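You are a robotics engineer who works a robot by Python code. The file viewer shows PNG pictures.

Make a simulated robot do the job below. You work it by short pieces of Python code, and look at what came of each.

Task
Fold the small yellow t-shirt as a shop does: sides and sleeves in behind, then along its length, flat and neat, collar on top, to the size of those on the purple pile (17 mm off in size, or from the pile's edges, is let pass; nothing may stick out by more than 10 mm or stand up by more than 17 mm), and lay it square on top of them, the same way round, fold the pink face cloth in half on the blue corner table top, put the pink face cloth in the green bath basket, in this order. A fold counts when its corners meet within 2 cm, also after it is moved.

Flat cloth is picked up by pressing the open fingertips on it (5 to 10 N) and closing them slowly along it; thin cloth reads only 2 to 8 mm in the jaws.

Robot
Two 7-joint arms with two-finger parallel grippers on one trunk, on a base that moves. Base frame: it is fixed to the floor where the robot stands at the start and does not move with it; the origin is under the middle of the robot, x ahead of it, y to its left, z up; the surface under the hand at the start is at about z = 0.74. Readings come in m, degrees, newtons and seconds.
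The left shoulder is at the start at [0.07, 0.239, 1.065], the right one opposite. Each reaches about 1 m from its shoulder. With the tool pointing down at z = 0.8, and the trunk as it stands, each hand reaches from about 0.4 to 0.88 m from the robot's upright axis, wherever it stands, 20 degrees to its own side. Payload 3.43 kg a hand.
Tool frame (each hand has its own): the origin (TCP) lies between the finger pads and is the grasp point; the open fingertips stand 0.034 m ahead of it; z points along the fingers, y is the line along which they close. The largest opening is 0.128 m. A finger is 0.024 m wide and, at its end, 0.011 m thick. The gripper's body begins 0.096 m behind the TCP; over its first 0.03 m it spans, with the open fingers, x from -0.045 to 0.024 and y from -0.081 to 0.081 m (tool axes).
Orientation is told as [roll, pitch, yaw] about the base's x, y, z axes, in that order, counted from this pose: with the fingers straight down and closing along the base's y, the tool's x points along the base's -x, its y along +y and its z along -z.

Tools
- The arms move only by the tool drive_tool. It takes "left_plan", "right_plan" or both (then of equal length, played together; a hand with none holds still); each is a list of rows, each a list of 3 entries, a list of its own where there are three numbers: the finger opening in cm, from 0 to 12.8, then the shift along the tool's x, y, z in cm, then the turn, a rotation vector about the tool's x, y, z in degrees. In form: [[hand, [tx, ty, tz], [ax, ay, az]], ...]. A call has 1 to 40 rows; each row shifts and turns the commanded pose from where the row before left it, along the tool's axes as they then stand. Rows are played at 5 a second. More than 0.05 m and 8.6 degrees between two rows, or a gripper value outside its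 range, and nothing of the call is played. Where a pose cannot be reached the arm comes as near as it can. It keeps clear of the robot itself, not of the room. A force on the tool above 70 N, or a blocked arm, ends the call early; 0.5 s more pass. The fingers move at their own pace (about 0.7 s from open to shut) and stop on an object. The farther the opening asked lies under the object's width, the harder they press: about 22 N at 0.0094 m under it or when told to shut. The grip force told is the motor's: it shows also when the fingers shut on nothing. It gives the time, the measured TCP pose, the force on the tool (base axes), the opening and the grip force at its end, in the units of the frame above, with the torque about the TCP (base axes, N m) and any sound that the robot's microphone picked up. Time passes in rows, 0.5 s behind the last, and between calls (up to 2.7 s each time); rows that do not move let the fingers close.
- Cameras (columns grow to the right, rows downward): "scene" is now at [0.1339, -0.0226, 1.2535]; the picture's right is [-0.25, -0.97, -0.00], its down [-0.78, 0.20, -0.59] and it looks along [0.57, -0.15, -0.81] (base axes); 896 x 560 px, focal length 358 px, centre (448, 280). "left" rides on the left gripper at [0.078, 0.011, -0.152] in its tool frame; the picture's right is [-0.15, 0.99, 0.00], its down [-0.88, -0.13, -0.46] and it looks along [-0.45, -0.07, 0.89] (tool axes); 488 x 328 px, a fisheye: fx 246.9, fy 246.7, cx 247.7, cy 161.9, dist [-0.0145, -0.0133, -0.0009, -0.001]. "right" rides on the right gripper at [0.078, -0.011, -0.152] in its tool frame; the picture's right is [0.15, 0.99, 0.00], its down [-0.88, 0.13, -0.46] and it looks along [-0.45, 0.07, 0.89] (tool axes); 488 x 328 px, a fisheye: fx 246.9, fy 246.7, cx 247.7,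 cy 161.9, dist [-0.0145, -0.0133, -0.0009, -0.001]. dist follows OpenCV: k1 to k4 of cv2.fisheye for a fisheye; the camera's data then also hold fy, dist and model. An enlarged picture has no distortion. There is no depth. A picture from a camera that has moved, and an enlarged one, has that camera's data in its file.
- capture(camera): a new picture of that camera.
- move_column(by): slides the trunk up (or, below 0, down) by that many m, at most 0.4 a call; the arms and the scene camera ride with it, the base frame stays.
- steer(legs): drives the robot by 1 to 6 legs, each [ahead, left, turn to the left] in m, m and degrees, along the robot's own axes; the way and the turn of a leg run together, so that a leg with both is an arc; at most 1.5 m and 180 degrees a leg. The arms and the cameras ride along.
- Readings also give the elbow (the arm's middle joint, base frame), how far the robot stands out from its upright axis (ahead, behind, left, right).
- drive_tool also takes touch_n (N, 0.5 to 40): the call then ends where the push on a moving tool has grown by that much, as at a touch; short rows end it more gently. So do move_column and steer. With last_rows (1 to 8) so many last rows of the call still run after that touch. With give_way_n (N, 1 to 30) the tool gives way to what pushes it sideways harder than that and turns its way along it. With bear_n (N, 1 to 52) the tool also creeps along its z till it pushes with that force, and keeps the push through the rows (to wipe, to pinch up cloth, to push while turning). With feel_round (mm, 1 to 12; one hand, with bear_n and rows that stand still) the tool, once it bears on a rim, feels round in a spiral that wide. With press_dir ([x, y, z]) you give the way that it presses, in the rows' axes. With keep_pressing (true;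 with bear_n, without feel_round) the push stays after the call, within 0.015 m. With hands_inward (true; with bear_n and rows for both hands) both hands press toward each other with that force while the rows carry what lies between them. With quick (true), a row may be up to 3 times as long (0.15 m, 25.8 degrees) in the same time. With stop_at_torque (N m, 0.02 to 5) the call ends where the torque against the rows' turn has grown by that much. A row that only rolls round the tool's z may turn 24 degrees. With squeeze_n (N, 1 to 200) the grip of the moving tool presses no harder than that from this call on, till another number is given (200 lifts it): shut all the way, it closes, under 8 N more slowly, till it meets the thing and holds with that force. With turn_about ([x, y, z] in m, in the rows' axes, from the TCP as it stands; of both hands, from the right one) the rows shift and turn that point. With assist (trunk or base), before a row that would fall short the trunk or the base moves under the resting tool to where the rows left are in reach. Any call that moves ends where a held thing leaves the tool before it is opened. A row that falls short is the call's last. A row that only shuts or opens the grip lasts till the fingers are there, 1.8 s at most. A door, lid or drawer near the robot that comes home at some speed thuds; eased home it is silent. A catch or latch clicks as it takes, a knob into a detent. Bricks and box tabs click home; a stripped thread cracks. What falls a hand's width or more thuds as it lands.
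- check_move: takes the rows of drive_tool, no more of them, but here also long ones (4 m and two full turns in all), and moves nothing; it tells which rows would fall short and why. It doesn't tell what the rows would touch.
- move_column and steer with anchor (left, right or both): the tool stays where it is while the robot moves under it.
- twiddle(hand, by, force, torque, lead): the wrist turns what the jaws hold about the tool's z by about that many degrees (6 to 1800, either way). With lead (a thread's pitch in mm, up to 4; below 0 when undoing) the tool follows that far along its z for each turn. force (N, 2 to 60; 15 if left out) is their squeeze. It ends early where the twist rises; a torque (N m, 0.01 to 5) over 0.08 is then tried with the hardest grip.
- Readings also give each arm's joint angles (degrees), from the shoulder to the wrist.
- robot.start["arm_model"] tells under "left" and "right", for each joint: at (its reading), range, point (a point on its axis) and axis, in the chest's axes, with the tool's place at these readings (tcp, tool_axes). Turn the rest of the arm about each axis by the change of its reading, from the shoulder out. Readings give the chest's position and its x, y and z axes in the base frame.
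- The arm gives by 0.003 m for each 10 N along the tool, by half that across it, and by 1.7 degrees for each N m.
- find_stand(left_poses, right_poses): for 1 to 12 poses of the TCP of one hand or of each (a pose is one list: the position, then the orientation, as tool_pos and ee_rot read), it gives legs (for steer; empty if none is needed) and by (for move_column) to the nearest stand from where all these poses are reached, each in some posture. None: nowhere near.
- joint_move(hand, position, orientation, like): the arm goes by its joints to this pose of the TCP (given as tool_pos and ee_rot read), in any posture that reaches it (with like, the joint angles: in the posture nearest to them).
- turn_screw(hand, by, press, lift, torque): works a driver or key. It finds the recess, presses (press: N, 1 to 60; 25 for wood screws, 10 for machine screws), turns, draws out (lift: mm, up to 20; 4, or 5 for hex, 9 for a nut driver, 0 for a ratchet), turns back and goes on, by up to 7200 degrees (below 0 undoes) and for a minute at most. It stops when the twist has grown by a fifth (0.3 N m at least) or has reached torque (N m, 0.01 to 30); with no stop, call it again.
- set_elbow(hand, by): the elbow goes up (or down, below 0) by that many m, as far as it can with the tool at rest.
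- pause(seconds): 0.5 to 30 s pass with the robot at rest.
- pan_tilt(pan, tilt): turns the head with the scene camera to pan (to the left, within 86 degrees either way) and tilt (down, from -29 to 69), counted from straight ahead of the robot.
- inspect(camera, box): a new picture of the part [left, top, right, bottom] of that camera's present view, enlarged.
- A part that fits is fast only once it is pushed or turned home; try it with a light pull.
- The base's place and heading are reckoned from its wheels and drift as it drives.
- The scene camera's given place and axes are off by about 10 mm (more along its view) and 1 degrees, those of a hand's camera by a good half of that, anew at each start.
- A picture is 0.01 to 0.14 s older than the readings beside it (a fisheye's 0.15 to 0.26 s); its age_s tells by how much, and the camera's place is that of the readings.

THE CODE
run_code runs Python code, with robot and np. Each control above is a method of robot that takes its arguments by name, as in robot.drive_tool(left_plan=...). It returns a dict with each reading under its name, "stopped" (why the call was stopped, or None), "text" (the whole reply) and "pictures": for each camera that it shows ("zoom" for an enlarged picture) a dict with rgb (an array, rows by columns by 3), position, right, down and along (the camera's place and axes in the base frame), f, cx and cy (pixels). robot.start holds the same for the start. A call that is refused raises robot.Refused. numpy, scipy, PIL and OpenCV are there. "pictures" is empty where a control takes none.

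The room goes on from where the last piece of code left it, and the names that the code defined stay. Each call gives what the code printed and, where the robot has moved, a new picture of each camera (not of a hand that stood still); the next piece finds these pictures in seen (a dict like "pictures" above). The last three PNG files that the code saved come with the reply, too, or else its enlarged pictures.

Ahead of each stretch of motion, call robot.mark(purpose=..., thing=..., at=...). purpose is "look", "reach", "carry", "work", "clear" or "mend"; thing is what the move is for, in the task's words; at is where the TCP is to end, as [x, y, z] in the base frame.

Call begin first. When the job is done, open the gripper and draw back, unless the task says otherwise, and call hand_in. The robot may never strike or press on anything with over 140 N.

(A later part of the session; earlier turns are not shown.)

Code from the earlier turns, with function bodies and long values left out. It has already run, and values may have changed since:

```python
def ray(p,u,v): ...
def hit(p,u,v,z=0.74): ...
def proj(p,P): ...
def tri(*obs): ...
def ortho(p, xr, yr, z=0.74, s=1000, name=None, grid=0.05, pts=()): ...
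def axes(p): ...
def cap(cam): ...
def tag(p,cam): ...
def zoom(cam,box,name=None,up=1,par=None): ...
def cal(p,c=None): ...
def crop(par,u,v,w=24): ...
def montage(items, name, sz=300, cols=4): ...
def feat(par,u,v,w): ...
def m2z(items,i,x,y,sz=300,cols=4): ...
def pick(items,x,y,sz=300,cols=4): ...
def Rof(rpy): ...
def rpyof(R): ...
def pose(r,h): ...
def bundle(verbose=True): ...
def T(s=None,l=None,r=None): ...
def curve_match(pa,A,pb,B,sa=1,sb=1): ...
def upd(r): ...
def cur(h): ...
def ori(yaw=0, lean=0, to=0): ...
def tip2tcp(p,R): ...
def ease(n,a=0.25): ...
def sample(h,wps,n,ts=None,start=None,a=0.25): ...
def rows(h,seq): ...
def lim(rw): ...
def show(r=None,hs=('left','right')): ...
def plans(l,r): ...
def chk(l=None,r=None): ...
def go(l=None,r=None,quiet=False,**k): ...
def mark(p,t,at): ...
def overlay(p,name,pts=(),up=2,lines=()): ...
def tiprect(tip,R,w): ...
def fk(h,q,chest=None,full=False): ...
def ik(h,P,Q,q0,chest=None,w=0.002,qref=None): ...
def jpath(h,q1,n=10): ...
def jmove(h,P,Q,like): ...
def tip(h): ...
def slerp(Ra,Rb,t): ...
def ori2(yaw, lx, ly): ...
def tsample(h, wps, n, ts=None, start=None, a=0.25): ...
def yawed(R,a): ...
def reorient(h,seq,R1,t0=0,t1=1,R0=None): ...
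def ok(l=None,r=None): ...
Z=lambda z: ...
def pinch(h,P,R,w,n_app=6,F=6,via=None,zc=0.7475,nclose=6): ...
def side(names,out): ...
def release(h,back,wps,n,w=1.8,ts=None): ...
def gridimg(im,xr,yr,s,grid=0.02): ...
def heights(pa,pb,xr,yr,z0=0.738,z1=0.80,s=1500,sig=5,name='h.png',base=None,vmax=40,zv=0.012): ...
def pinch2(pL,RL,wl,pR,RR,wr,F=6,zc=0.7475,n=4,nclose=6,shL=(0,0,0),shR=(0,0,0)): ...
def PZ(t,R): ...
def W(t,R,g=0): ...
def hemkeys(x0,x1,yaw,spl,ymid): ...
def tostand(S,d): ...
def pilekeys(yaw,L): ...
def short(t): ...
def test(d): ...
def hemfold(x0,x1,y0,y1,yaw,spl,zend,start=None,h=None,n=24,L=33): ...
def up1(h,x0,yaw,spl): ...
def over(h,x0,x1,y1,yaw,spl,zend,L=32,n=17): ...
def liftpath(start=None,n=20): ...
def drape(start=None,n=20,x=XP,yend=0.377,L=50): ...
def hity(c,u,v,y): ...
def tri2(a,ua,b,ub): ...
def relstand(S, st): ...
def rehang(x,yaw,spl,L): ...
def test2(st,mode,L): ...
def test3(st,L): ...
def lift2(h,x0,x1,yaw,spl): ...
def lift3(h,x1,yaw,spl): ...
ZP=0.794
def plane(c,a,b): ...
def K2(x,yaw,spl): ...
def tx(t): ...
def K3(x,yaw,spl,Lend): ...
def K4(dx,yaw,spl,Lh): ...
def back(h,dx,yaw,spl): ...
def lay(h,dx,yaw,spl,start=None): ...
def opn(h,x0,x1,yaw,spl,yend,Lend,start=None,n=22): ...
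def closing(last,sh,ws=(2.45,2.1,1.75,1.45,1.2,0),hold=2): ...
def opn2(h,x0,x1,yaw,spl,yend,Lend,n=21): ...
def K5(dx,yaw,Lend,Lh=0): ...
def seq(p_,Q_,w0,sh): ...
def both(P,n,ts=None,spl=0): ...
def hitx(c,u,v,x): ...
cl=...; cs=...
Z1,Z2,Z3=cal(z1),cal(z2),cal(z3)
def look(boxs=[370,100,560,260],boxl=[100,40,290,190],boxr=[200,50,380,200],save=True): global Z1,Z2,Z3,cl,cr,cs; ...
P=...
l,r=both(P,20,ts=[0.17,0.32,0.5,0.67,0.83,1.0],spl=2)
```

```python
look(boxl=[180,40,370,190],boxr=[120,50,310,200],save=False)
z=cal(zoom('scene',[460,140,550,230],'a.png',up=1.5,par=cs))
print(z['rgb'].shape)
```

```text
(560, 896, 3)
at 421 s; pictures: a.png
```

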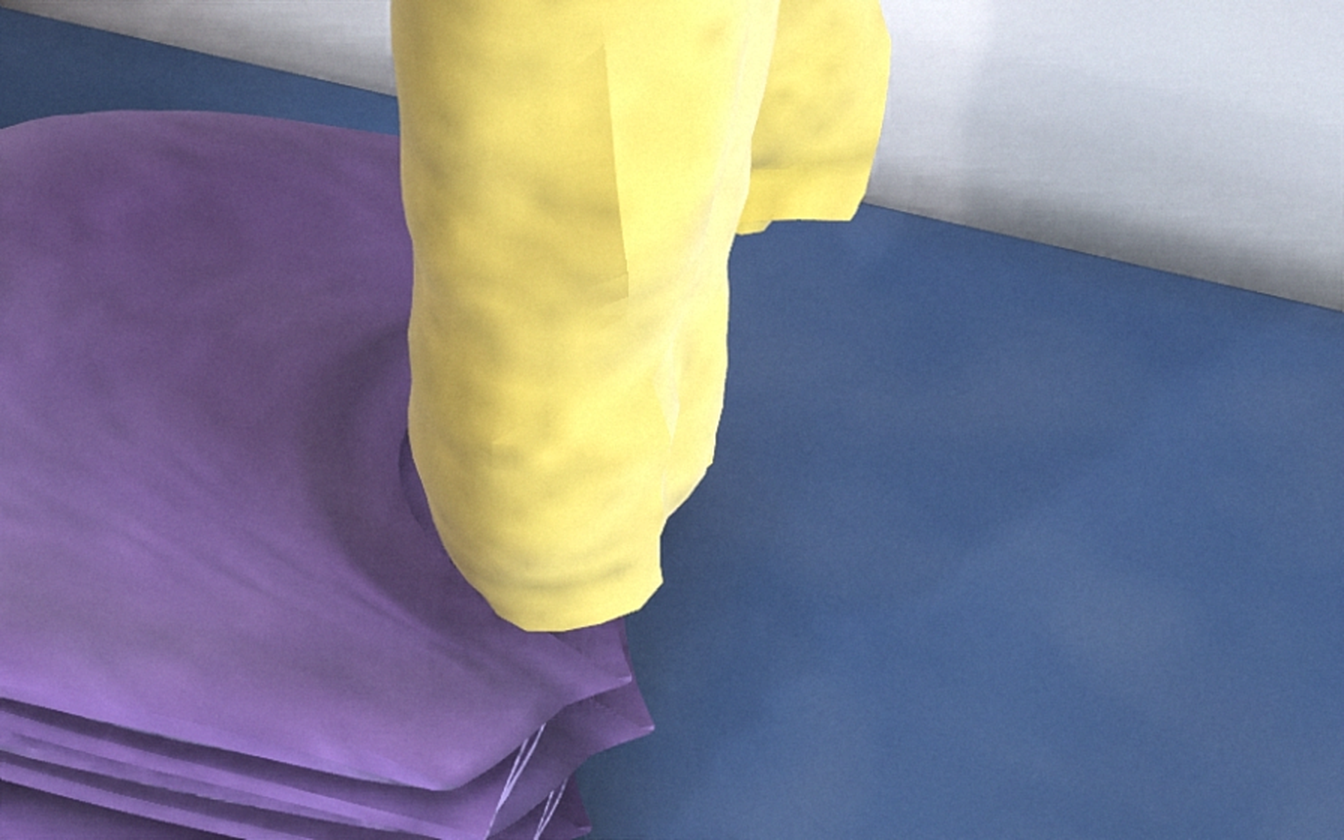

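```python
for nm,(u,v) in dict(front=(410,430),f2=(450,560),f3=(500,615),nearlow=(545,630),near=(660,585)).items():
    print(nm,[hit(z,u/1.5,v/1.5,zz).round(3) for zz in (0.80,0.83)])
P=[(0.776,0.217,1.20,-12),(0.776,0.217,1.186,-12),(0.776,0.25,1.175,-10),(0.776,0.29,1.153,-6),(0.776,0.33,1.118,-3),(0.775,0.36,1.078,0)]
l,r=both(P,20,ts=[0.17,0.32,0.5,0.67,0.83,1.0],spl=2)
if ok(l,r):
    mark('carry','small yellow t-shirt',l[-1][0])
    o=go(l,r)
    look(boxl=[120,40,310,190],boxr=[180,50,370,200])
```

```text
front [array([0.768, 0.24 , 0.8  ]), array([0.734, 0.233, 0.83 ])]
f2 [array([0.735, 0.223, 0.8  ]), array([0.702, 0.218, 0.83 ])]
f3 [array([0.723, 0.211, 0.8  ]), array([0.691, 0.206, 0.83 ])]
nearlow [array([0.722, 0.202, 0.8  ]), array([0.69 , 0.198, 0.83 ])]
near [array([0.74 , 0.184, 0.8  ]), array([0.707, 0.181, 0.83 ])]
{'left_plan': (np.float64(2.05), np.float64(1.44)), 'right_plan': (np.float64(2.05), np.float64(1.44))} every row is in reach
left [0.7091, 0.359, 1.1111] [-0.4, 0.0, -0.2] w 0.0037 g 22.5 F [-0.6, -0.7, 0.0] q [116.9, -0.4, -89.9, 59.9, -66.1, 102.7, -148.8]
right [0.841, 0.3603, 1.1114] [0.4, 2.1, 179.9] w 0.0043 g 22.0 F [0.4, -0.2, -0.6] q [124.4, 9.7, -122.5, 47.9, -50.9, 95.1, 62.2]
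t 426.6 chest [0.1376, 0.0932, 1.0676]
at 428 s; pictures: scene, right, left, a.png, b.png, c.png
```

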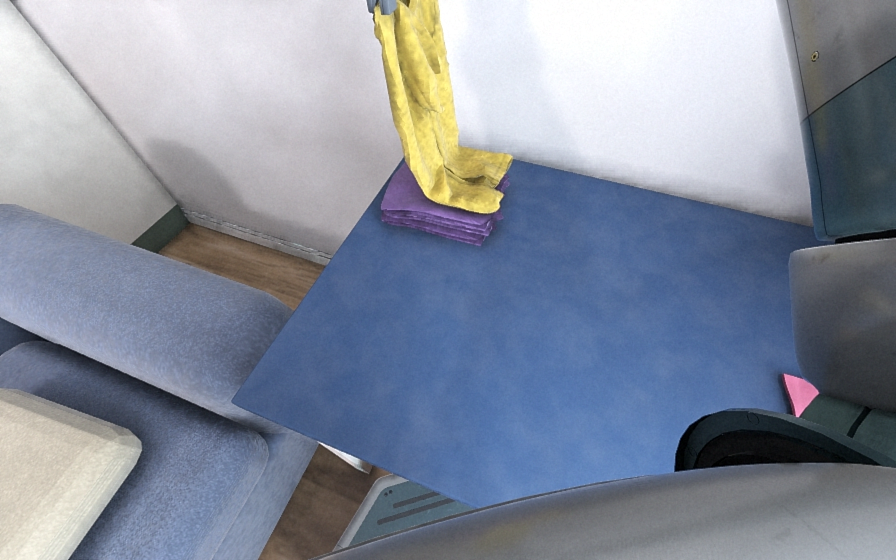

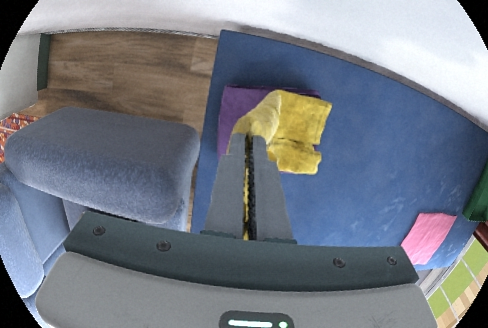

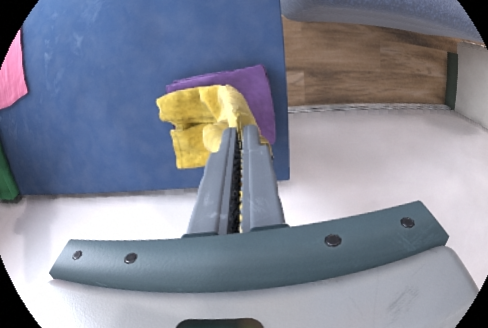

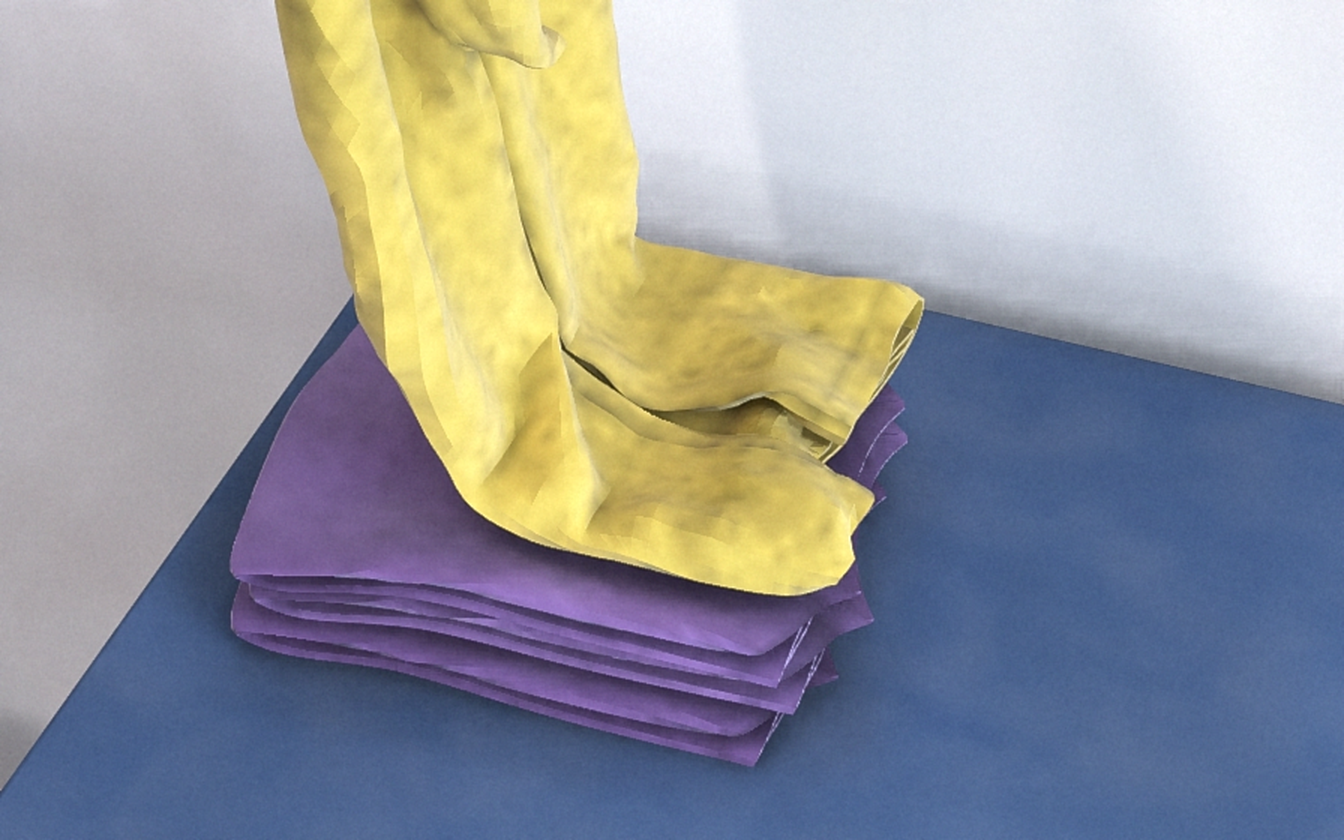

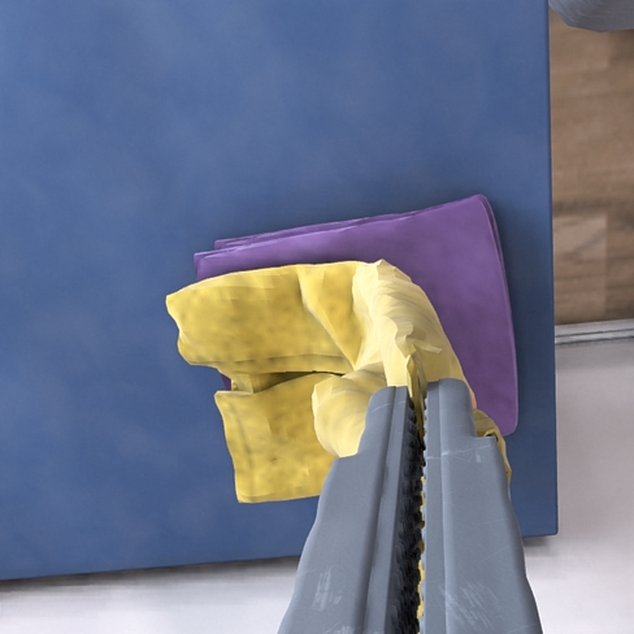

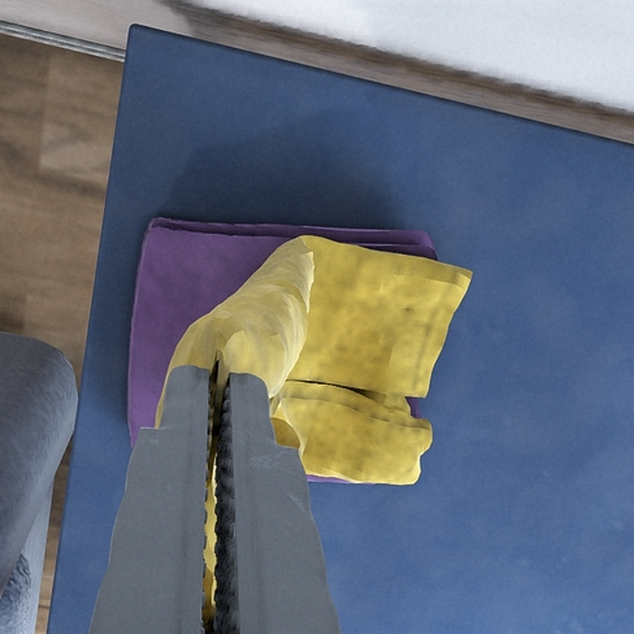

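```python
print('near',tri((Z1,838/1.5,582/1.5),(Z2,167/1.3,296/1.3),(Z3,417/1.3,483/1.3)))
print('far',tri((Z1,922/1.5,298/1.5),(Z2,238/1.3,501/1.3),(Z3,472/1.3,272/1.3)))
H,cf=heights(Z1,Z2,(0.66,0.90),(0.16,0.42),0.76,0.87,name='a.png',base=ZP,vmax=60,zv=0.015)
z=cal(zoom('scene',[455,145,535,225],'b.png',up=1.5,par=cs))
zz=cal(zoom('left',[140,75,230,175],'c.png',up=1.3,par=cl))
```

```text
near (array([0.7027, 0.1886, 0.8142]), [0.0018, 0.0001, 0.0018])
far (array([0.8553, 0.1917, 0.8129]), [0.001, 0.0016, 0.001])
at 428 s; pictures: a.png, b.png, c.png
```

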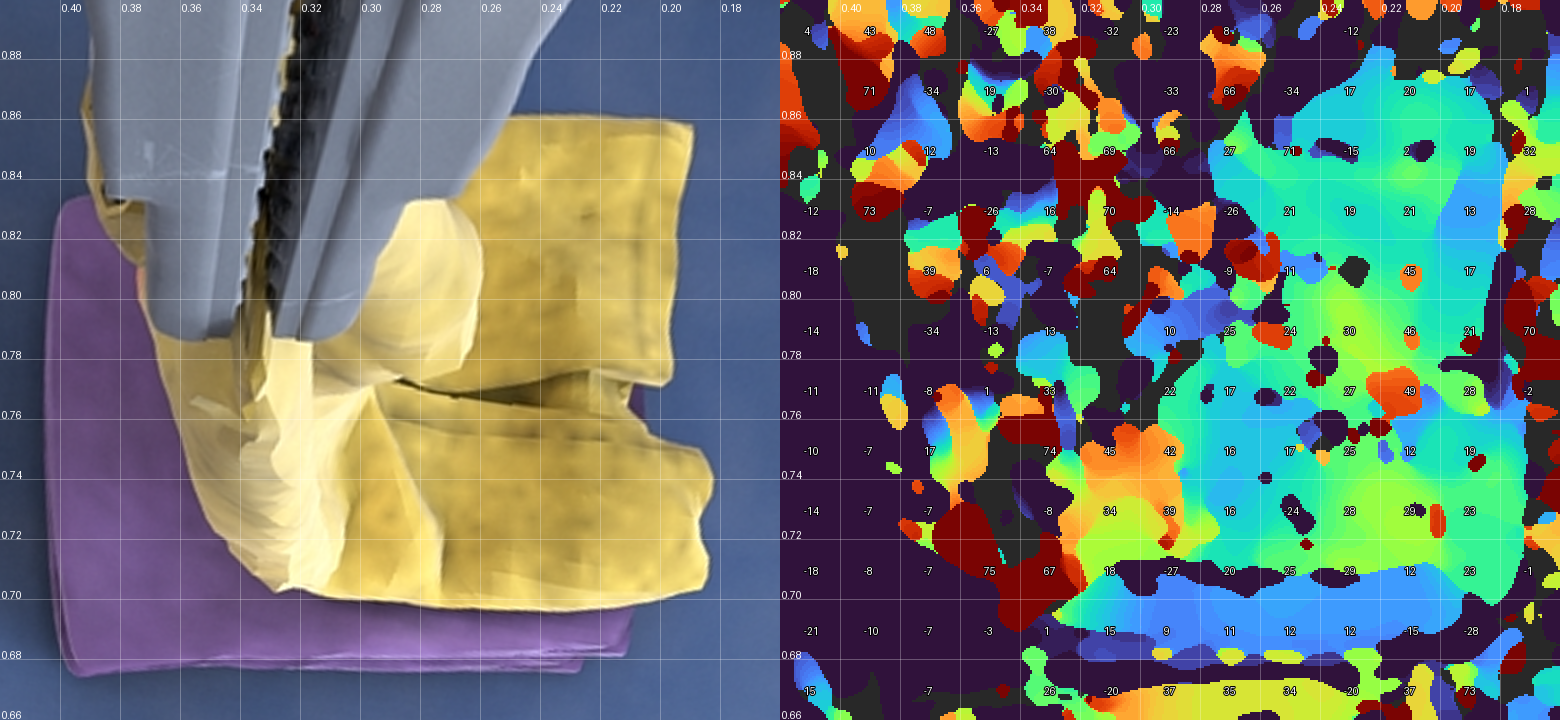

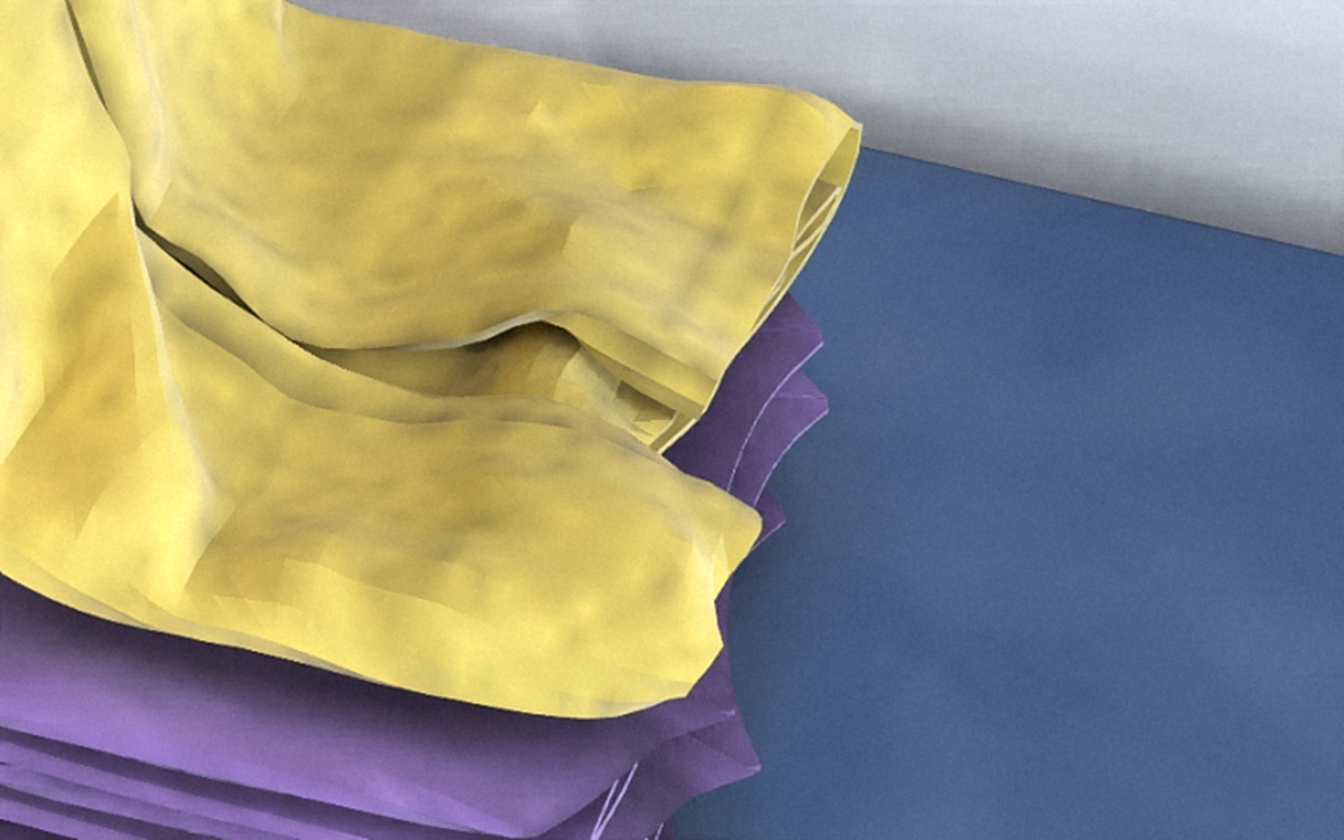

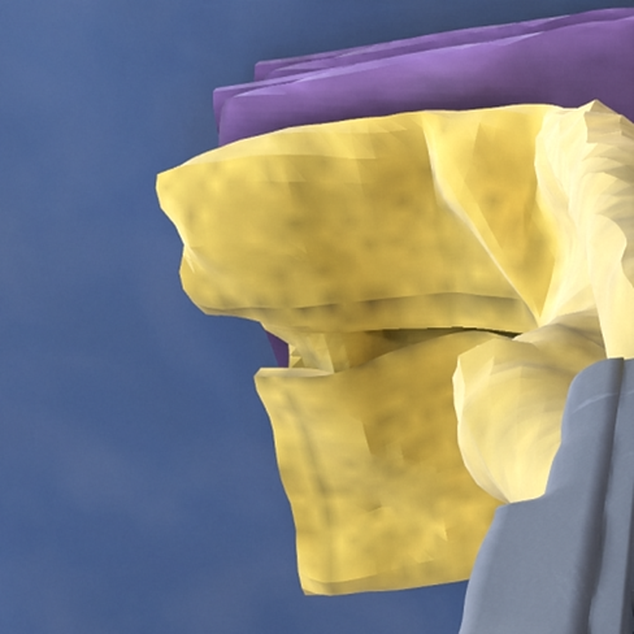

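```python
l,r=both([(0.769,0.405,1.10,4)],9,spl=2)
if ok(l,r):
    mark('carry','small yellow t-shirt',l[-1][0])
    o=go(l,r)
    look(boxl=[90,40,280,190],boxr=[210,50,400,200])
```

```text
{'left_plan': (np.float64(0.67), np.float64(0.6)), 'right_plan': (np.float64(0.66), np.float64(0.6))} every row is in reach
left [0.7009, 0.4031, 1.1345] [4.0, -0.1, 0.2] w 0.0037 g 22.0 F [0.0, -1.0, -0.4] q [119.0, 1.5, -91.1, 58.6, -68.5, 106.1, -152.4]
right [0.8352, 0.402, 1.1336] [-4.3, 2.0, 179.7] w 0.0043 g 22.0 F [0.4, 0.3, -0.6] q [123.0, 5.0, -119.9, 38.3, -49.7, 96.1, 60.4]
t 431.0 chest [0.1375, 0.0935, 1.0676]
at 431 s; pictures: scene, right, left, a.png, b.png, c.png
```

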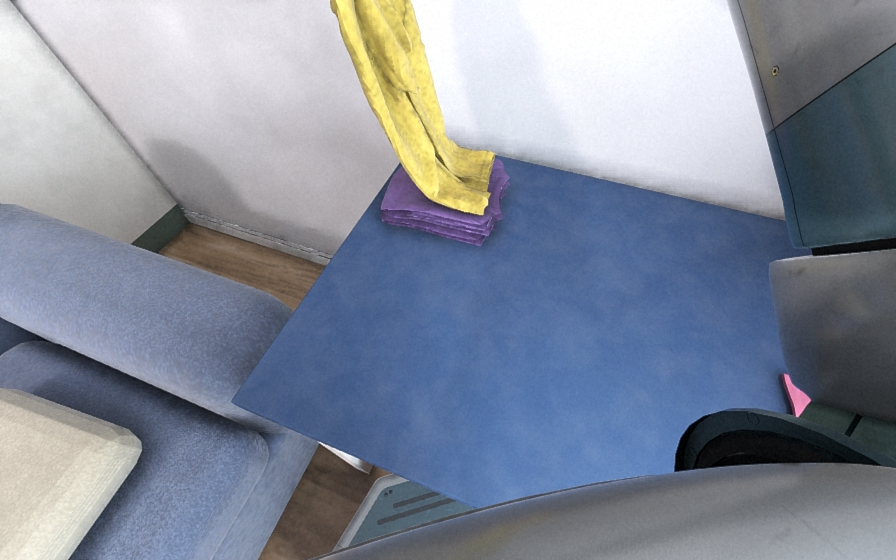

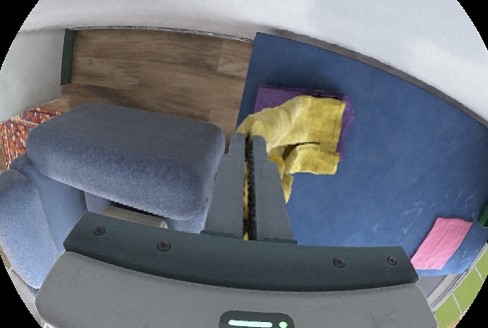

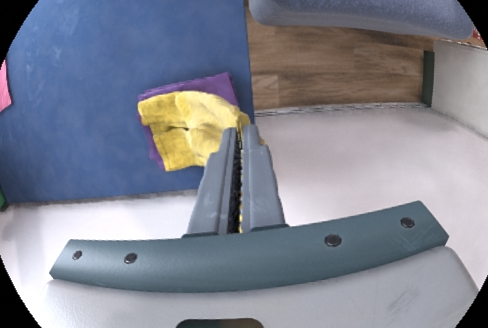

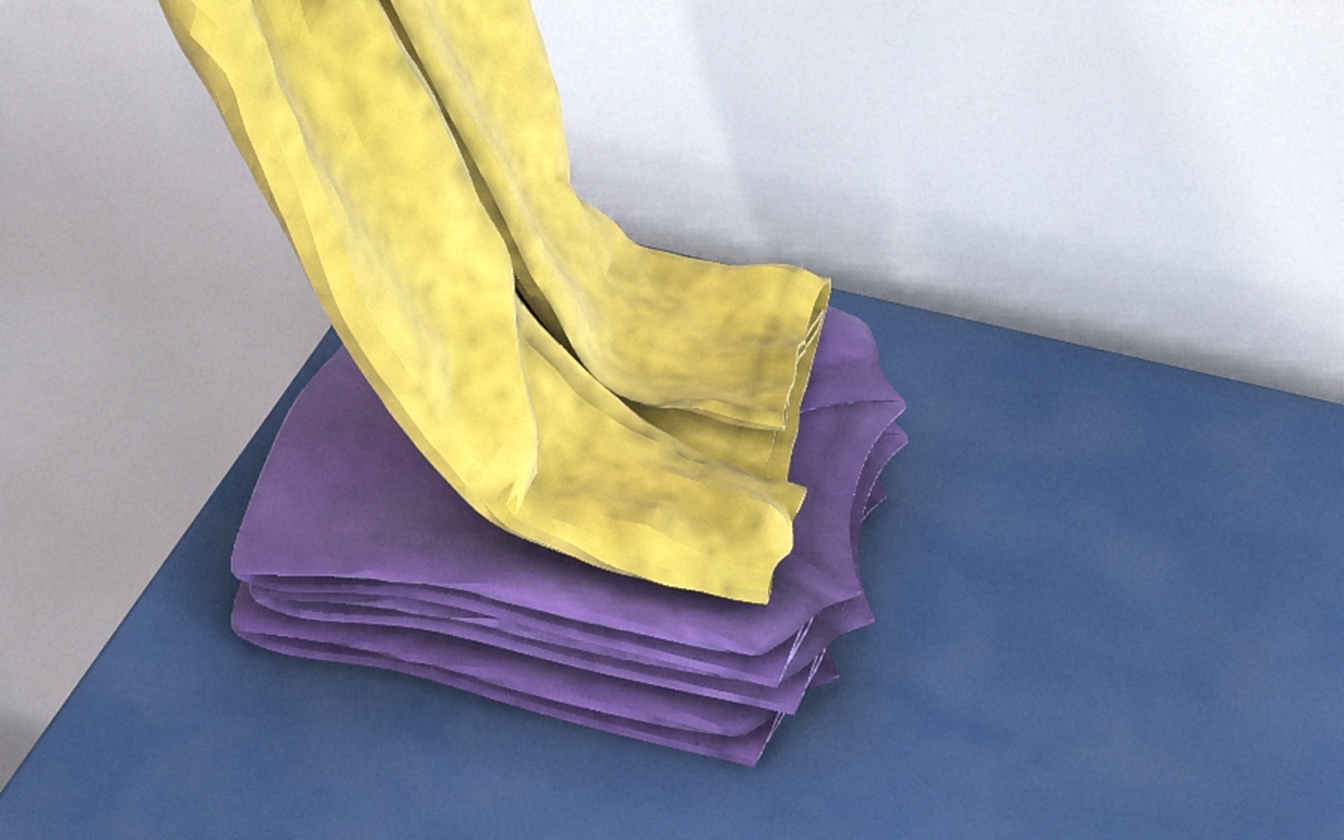

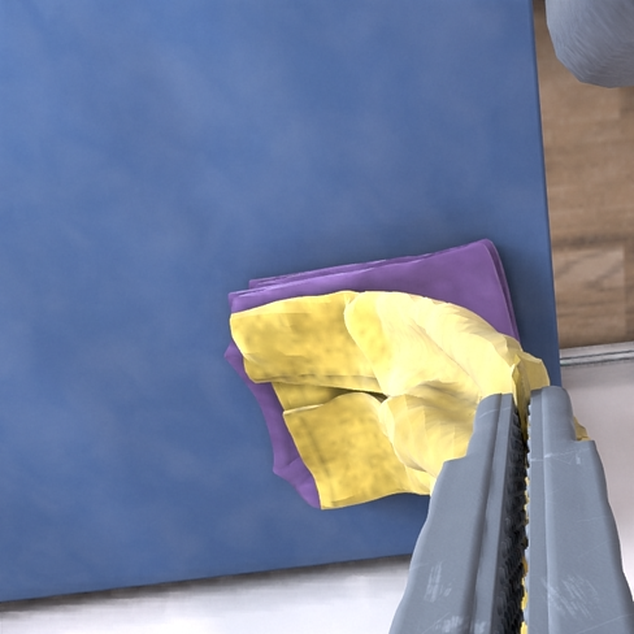

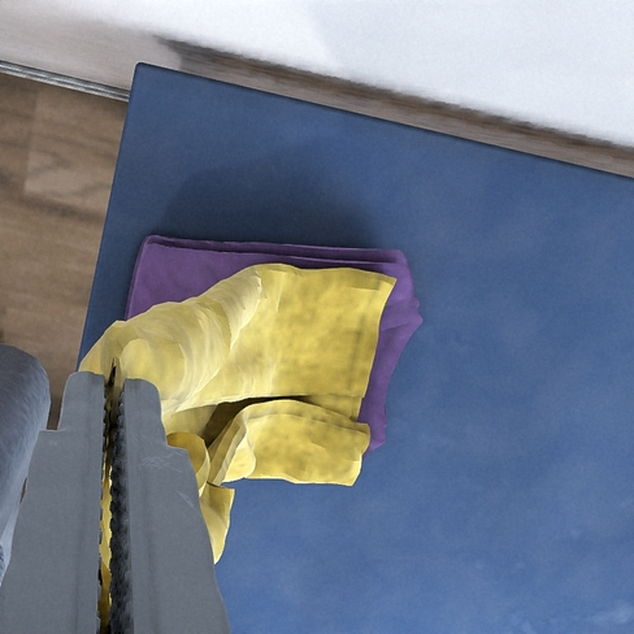

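```python
print('near',tri((Z1,768/1.5,603/1.5),(Z2,231/1.3,314/1.3),(Z3,353/1.3,486/1.3)))
print('far',tri((Z1,830/1.5,281/1.5),(Z2,322/1.3,509/1.3),(Z3,396/1.3,279/1.3)))
print('nflap',tri((Z1,806/1.5,488/1.5),(Z2,250/1.3,380/1.3),(Z3,369/1.3,425/1.3)))
H,cf=heights(Z1,Z2,(0.66,0.90),(0.16,0.42),0.76,0.87,name='a.png',base=ZP,vmax=60,zv=0.015)
z=cal(zoom('scene',[300,0,520,230],'b.png',up=1.5,par=cs))
```

```text
near (array([0.6939, 0.2088, 0.808 ]), [0.0023, 0.0009, 0.0025])
far (array([0.8563, 0.2268, 0.8124]), [0.0006, 0.0005, 0.0003])
nflap (array([0.7451, 0.2092, 0.8103]), [0.0016, 0.0036, 0.0026])
at 431 s; pictures: a.png, b.png
```

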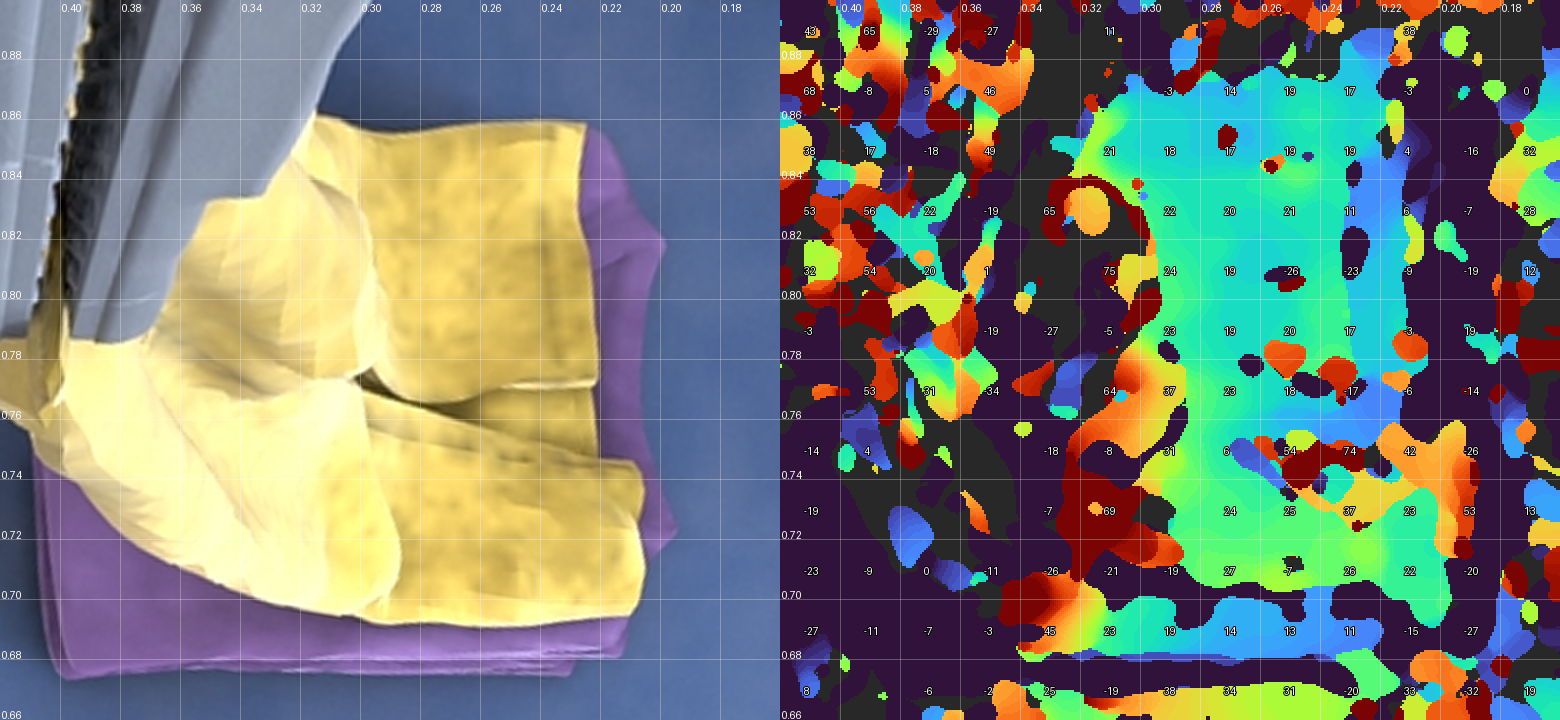

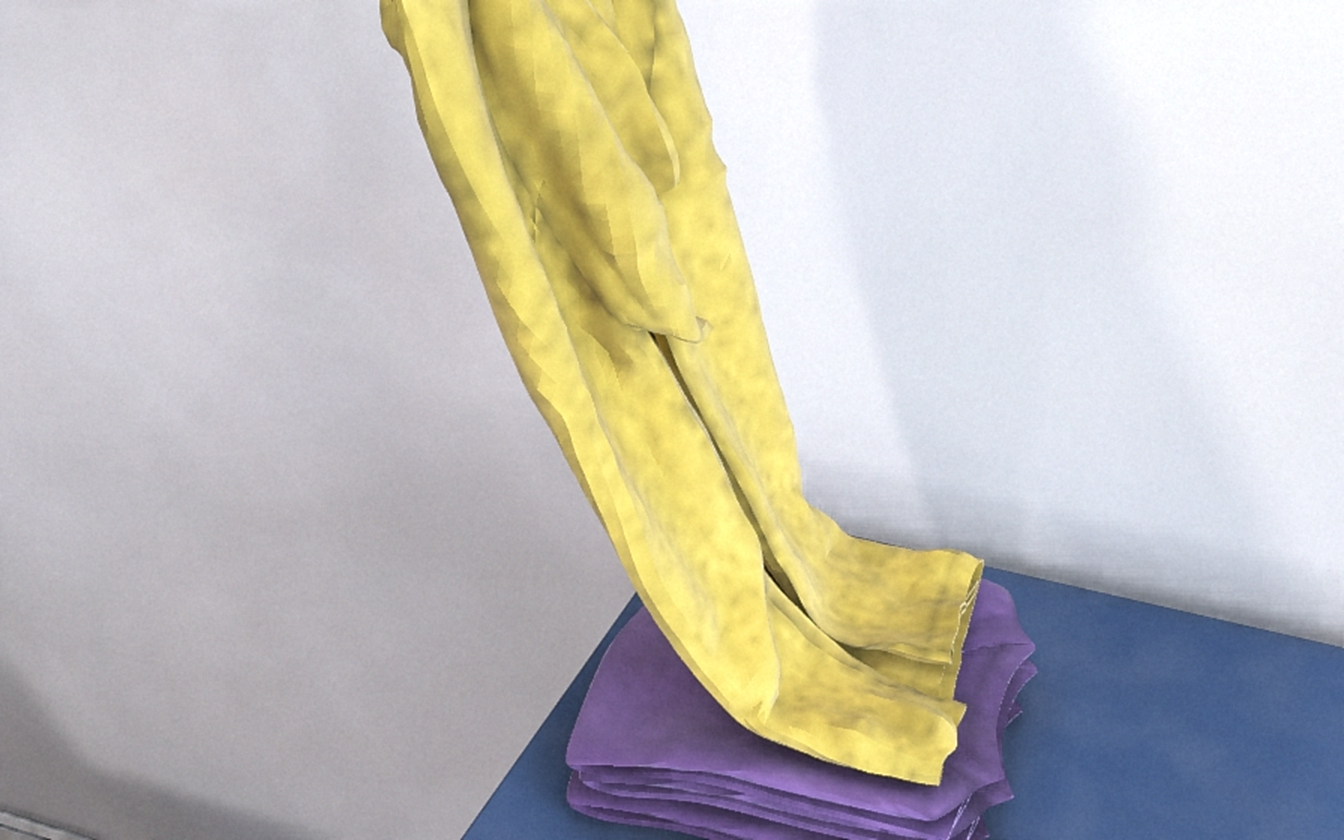

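```python
P=[(0.768,0.425,1.055,4),(0.768,0.418,1.018,5),(0.769,0.36,1.0,11),(0.771,0.295,0.965,18),(0.773,0.25,0.915,23),(0.773,0.228,0.868,25)]
l,r=both(P,22,spl=2)
if ok(l,r):
    mark('work','small yellow t-shirt',l[-1][0])
    o=go(l,r)
    look(boxs=[360,100,550,260],boxl=[130,20,400,230],boxr=[90,20,360,230])
```

```text
{'left_plan': (np.float64(2.34), np.float64(1.87)), 'right_plan': (np.float64(2.33), np.float64(1.87))} every row is in reach
left [0.7067, 0.2139, 0.898] [24.9, 0.1, -0.1] w 0.0037 g 21.4 F [0.6, 0.2, 1.1] q [108.7, -22.5, -106.1, 67.9, -79.4, 96.1, -126.0]
right [0.8391, 0.2136, 0.898] [-24.7, 1.6, 179.3] w 0.0043 g 22.0 F [0.9, 1.6, 0.9] q [118.9, 49.0, -125.5, 100.3, -67.9, 50.3, 72.6]
t 436.7 chest [0.1379, 0.0912, 1.0673]
at 437 s; pictures: scene, right, left, a.png, b.png, c.png
```

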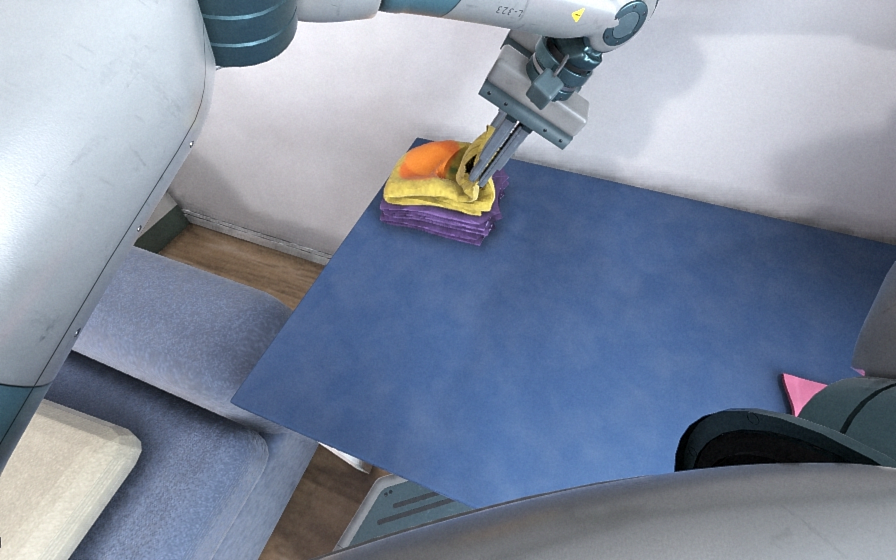

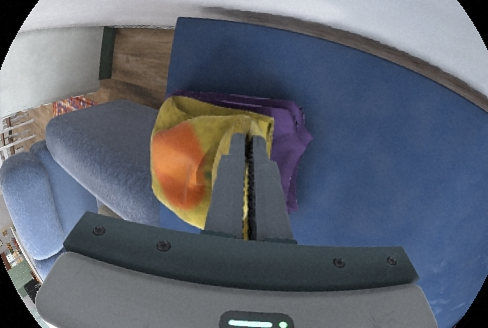

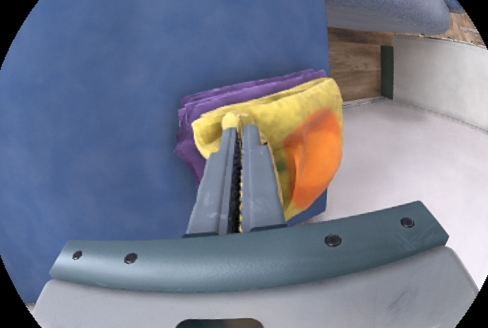

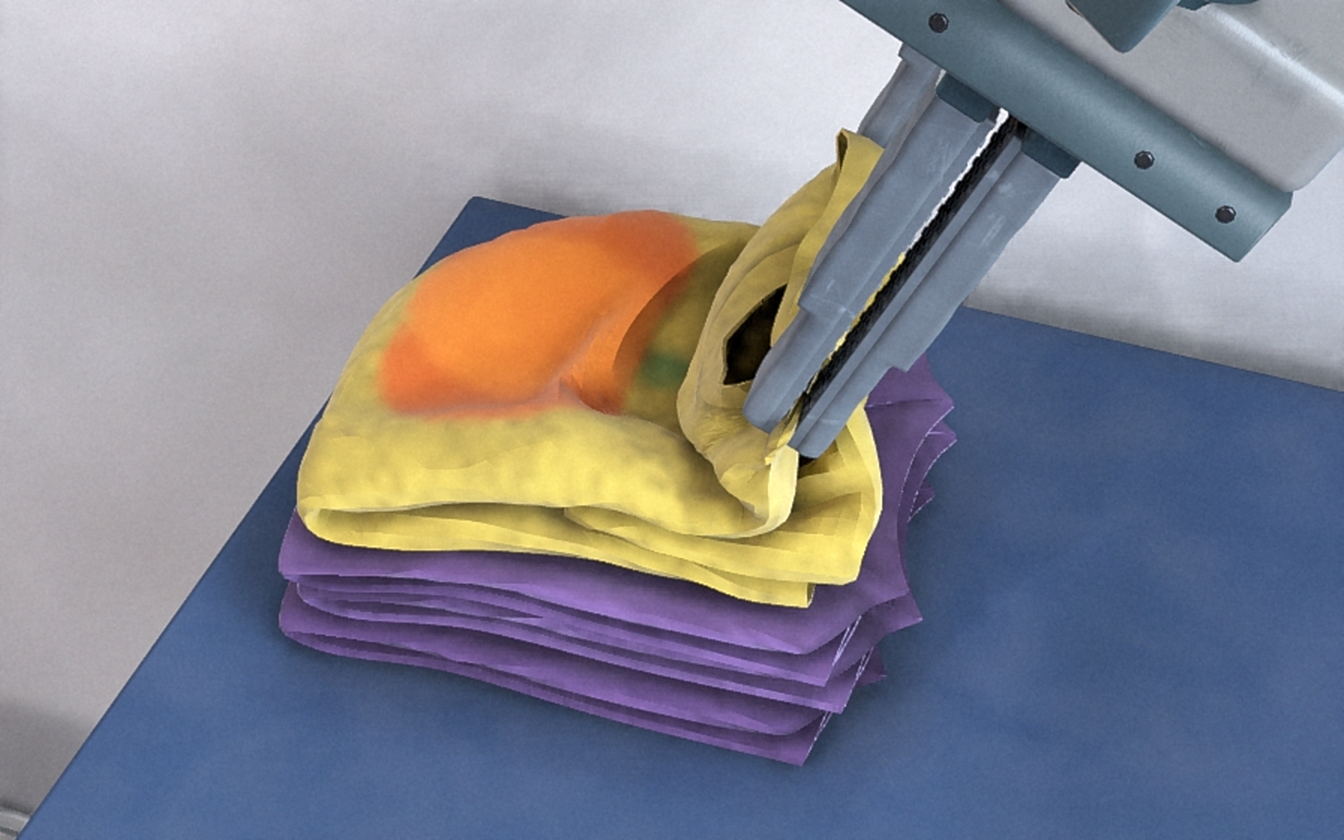

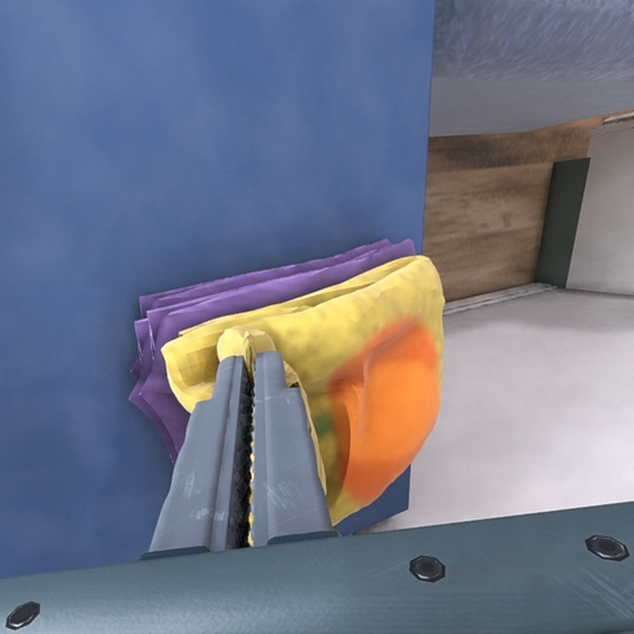

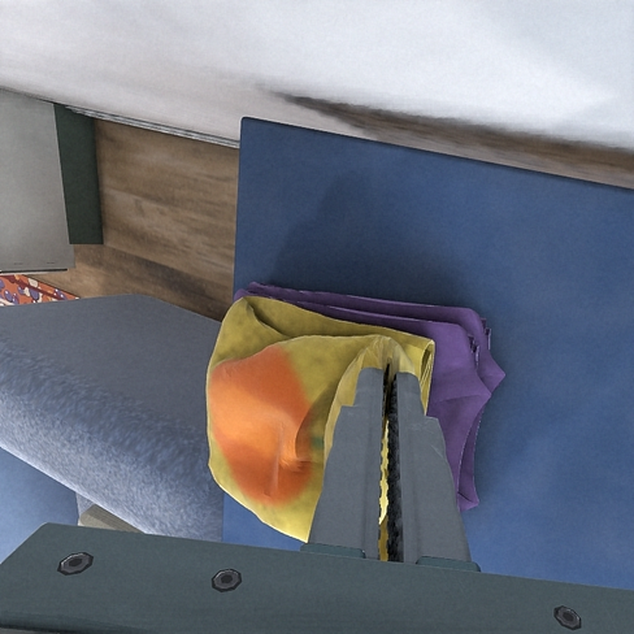

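```python
H,cf=heights(Z1,Z2,(0.66,0.90),(0.17,0.44),0.77,0.90,name='a.png',base=ZP,vmax=70,zv=0.035)
z=cal(zoom('scene',[435,120,515,220],'b.png',up=1.5,par=cs))
H,cf=heights(Z1,Z3,(0.66,0.90),(0.17,0.44),0.77,0.90,name='c.png',base=ZP,vmax=70,zv=0.035)
print('apex near',tri((Z1,305/1.5,515/1.5),(Z2,425/1.3,257/1.3)))
print('hem near',tri((Z1,810/1.5,605/1.5),(Z2,182/1.3,333/1.3)),tri((Z1,856/1.5,581/1.5),(Z2,163/1.3,347/1.3)))
```

```text
apex near (array([0.6876, 0.3867, 0.8025]), [0.0009, 0.0009])
hem near (array([0.6945, 0.2137, 0.8041]), [0.0013, 0.0013]) (array([0.6956, 0.1998, 0.8175]), [0.001, 0.001])
at 437 s; pictures: a.png, b.png, c.png
```

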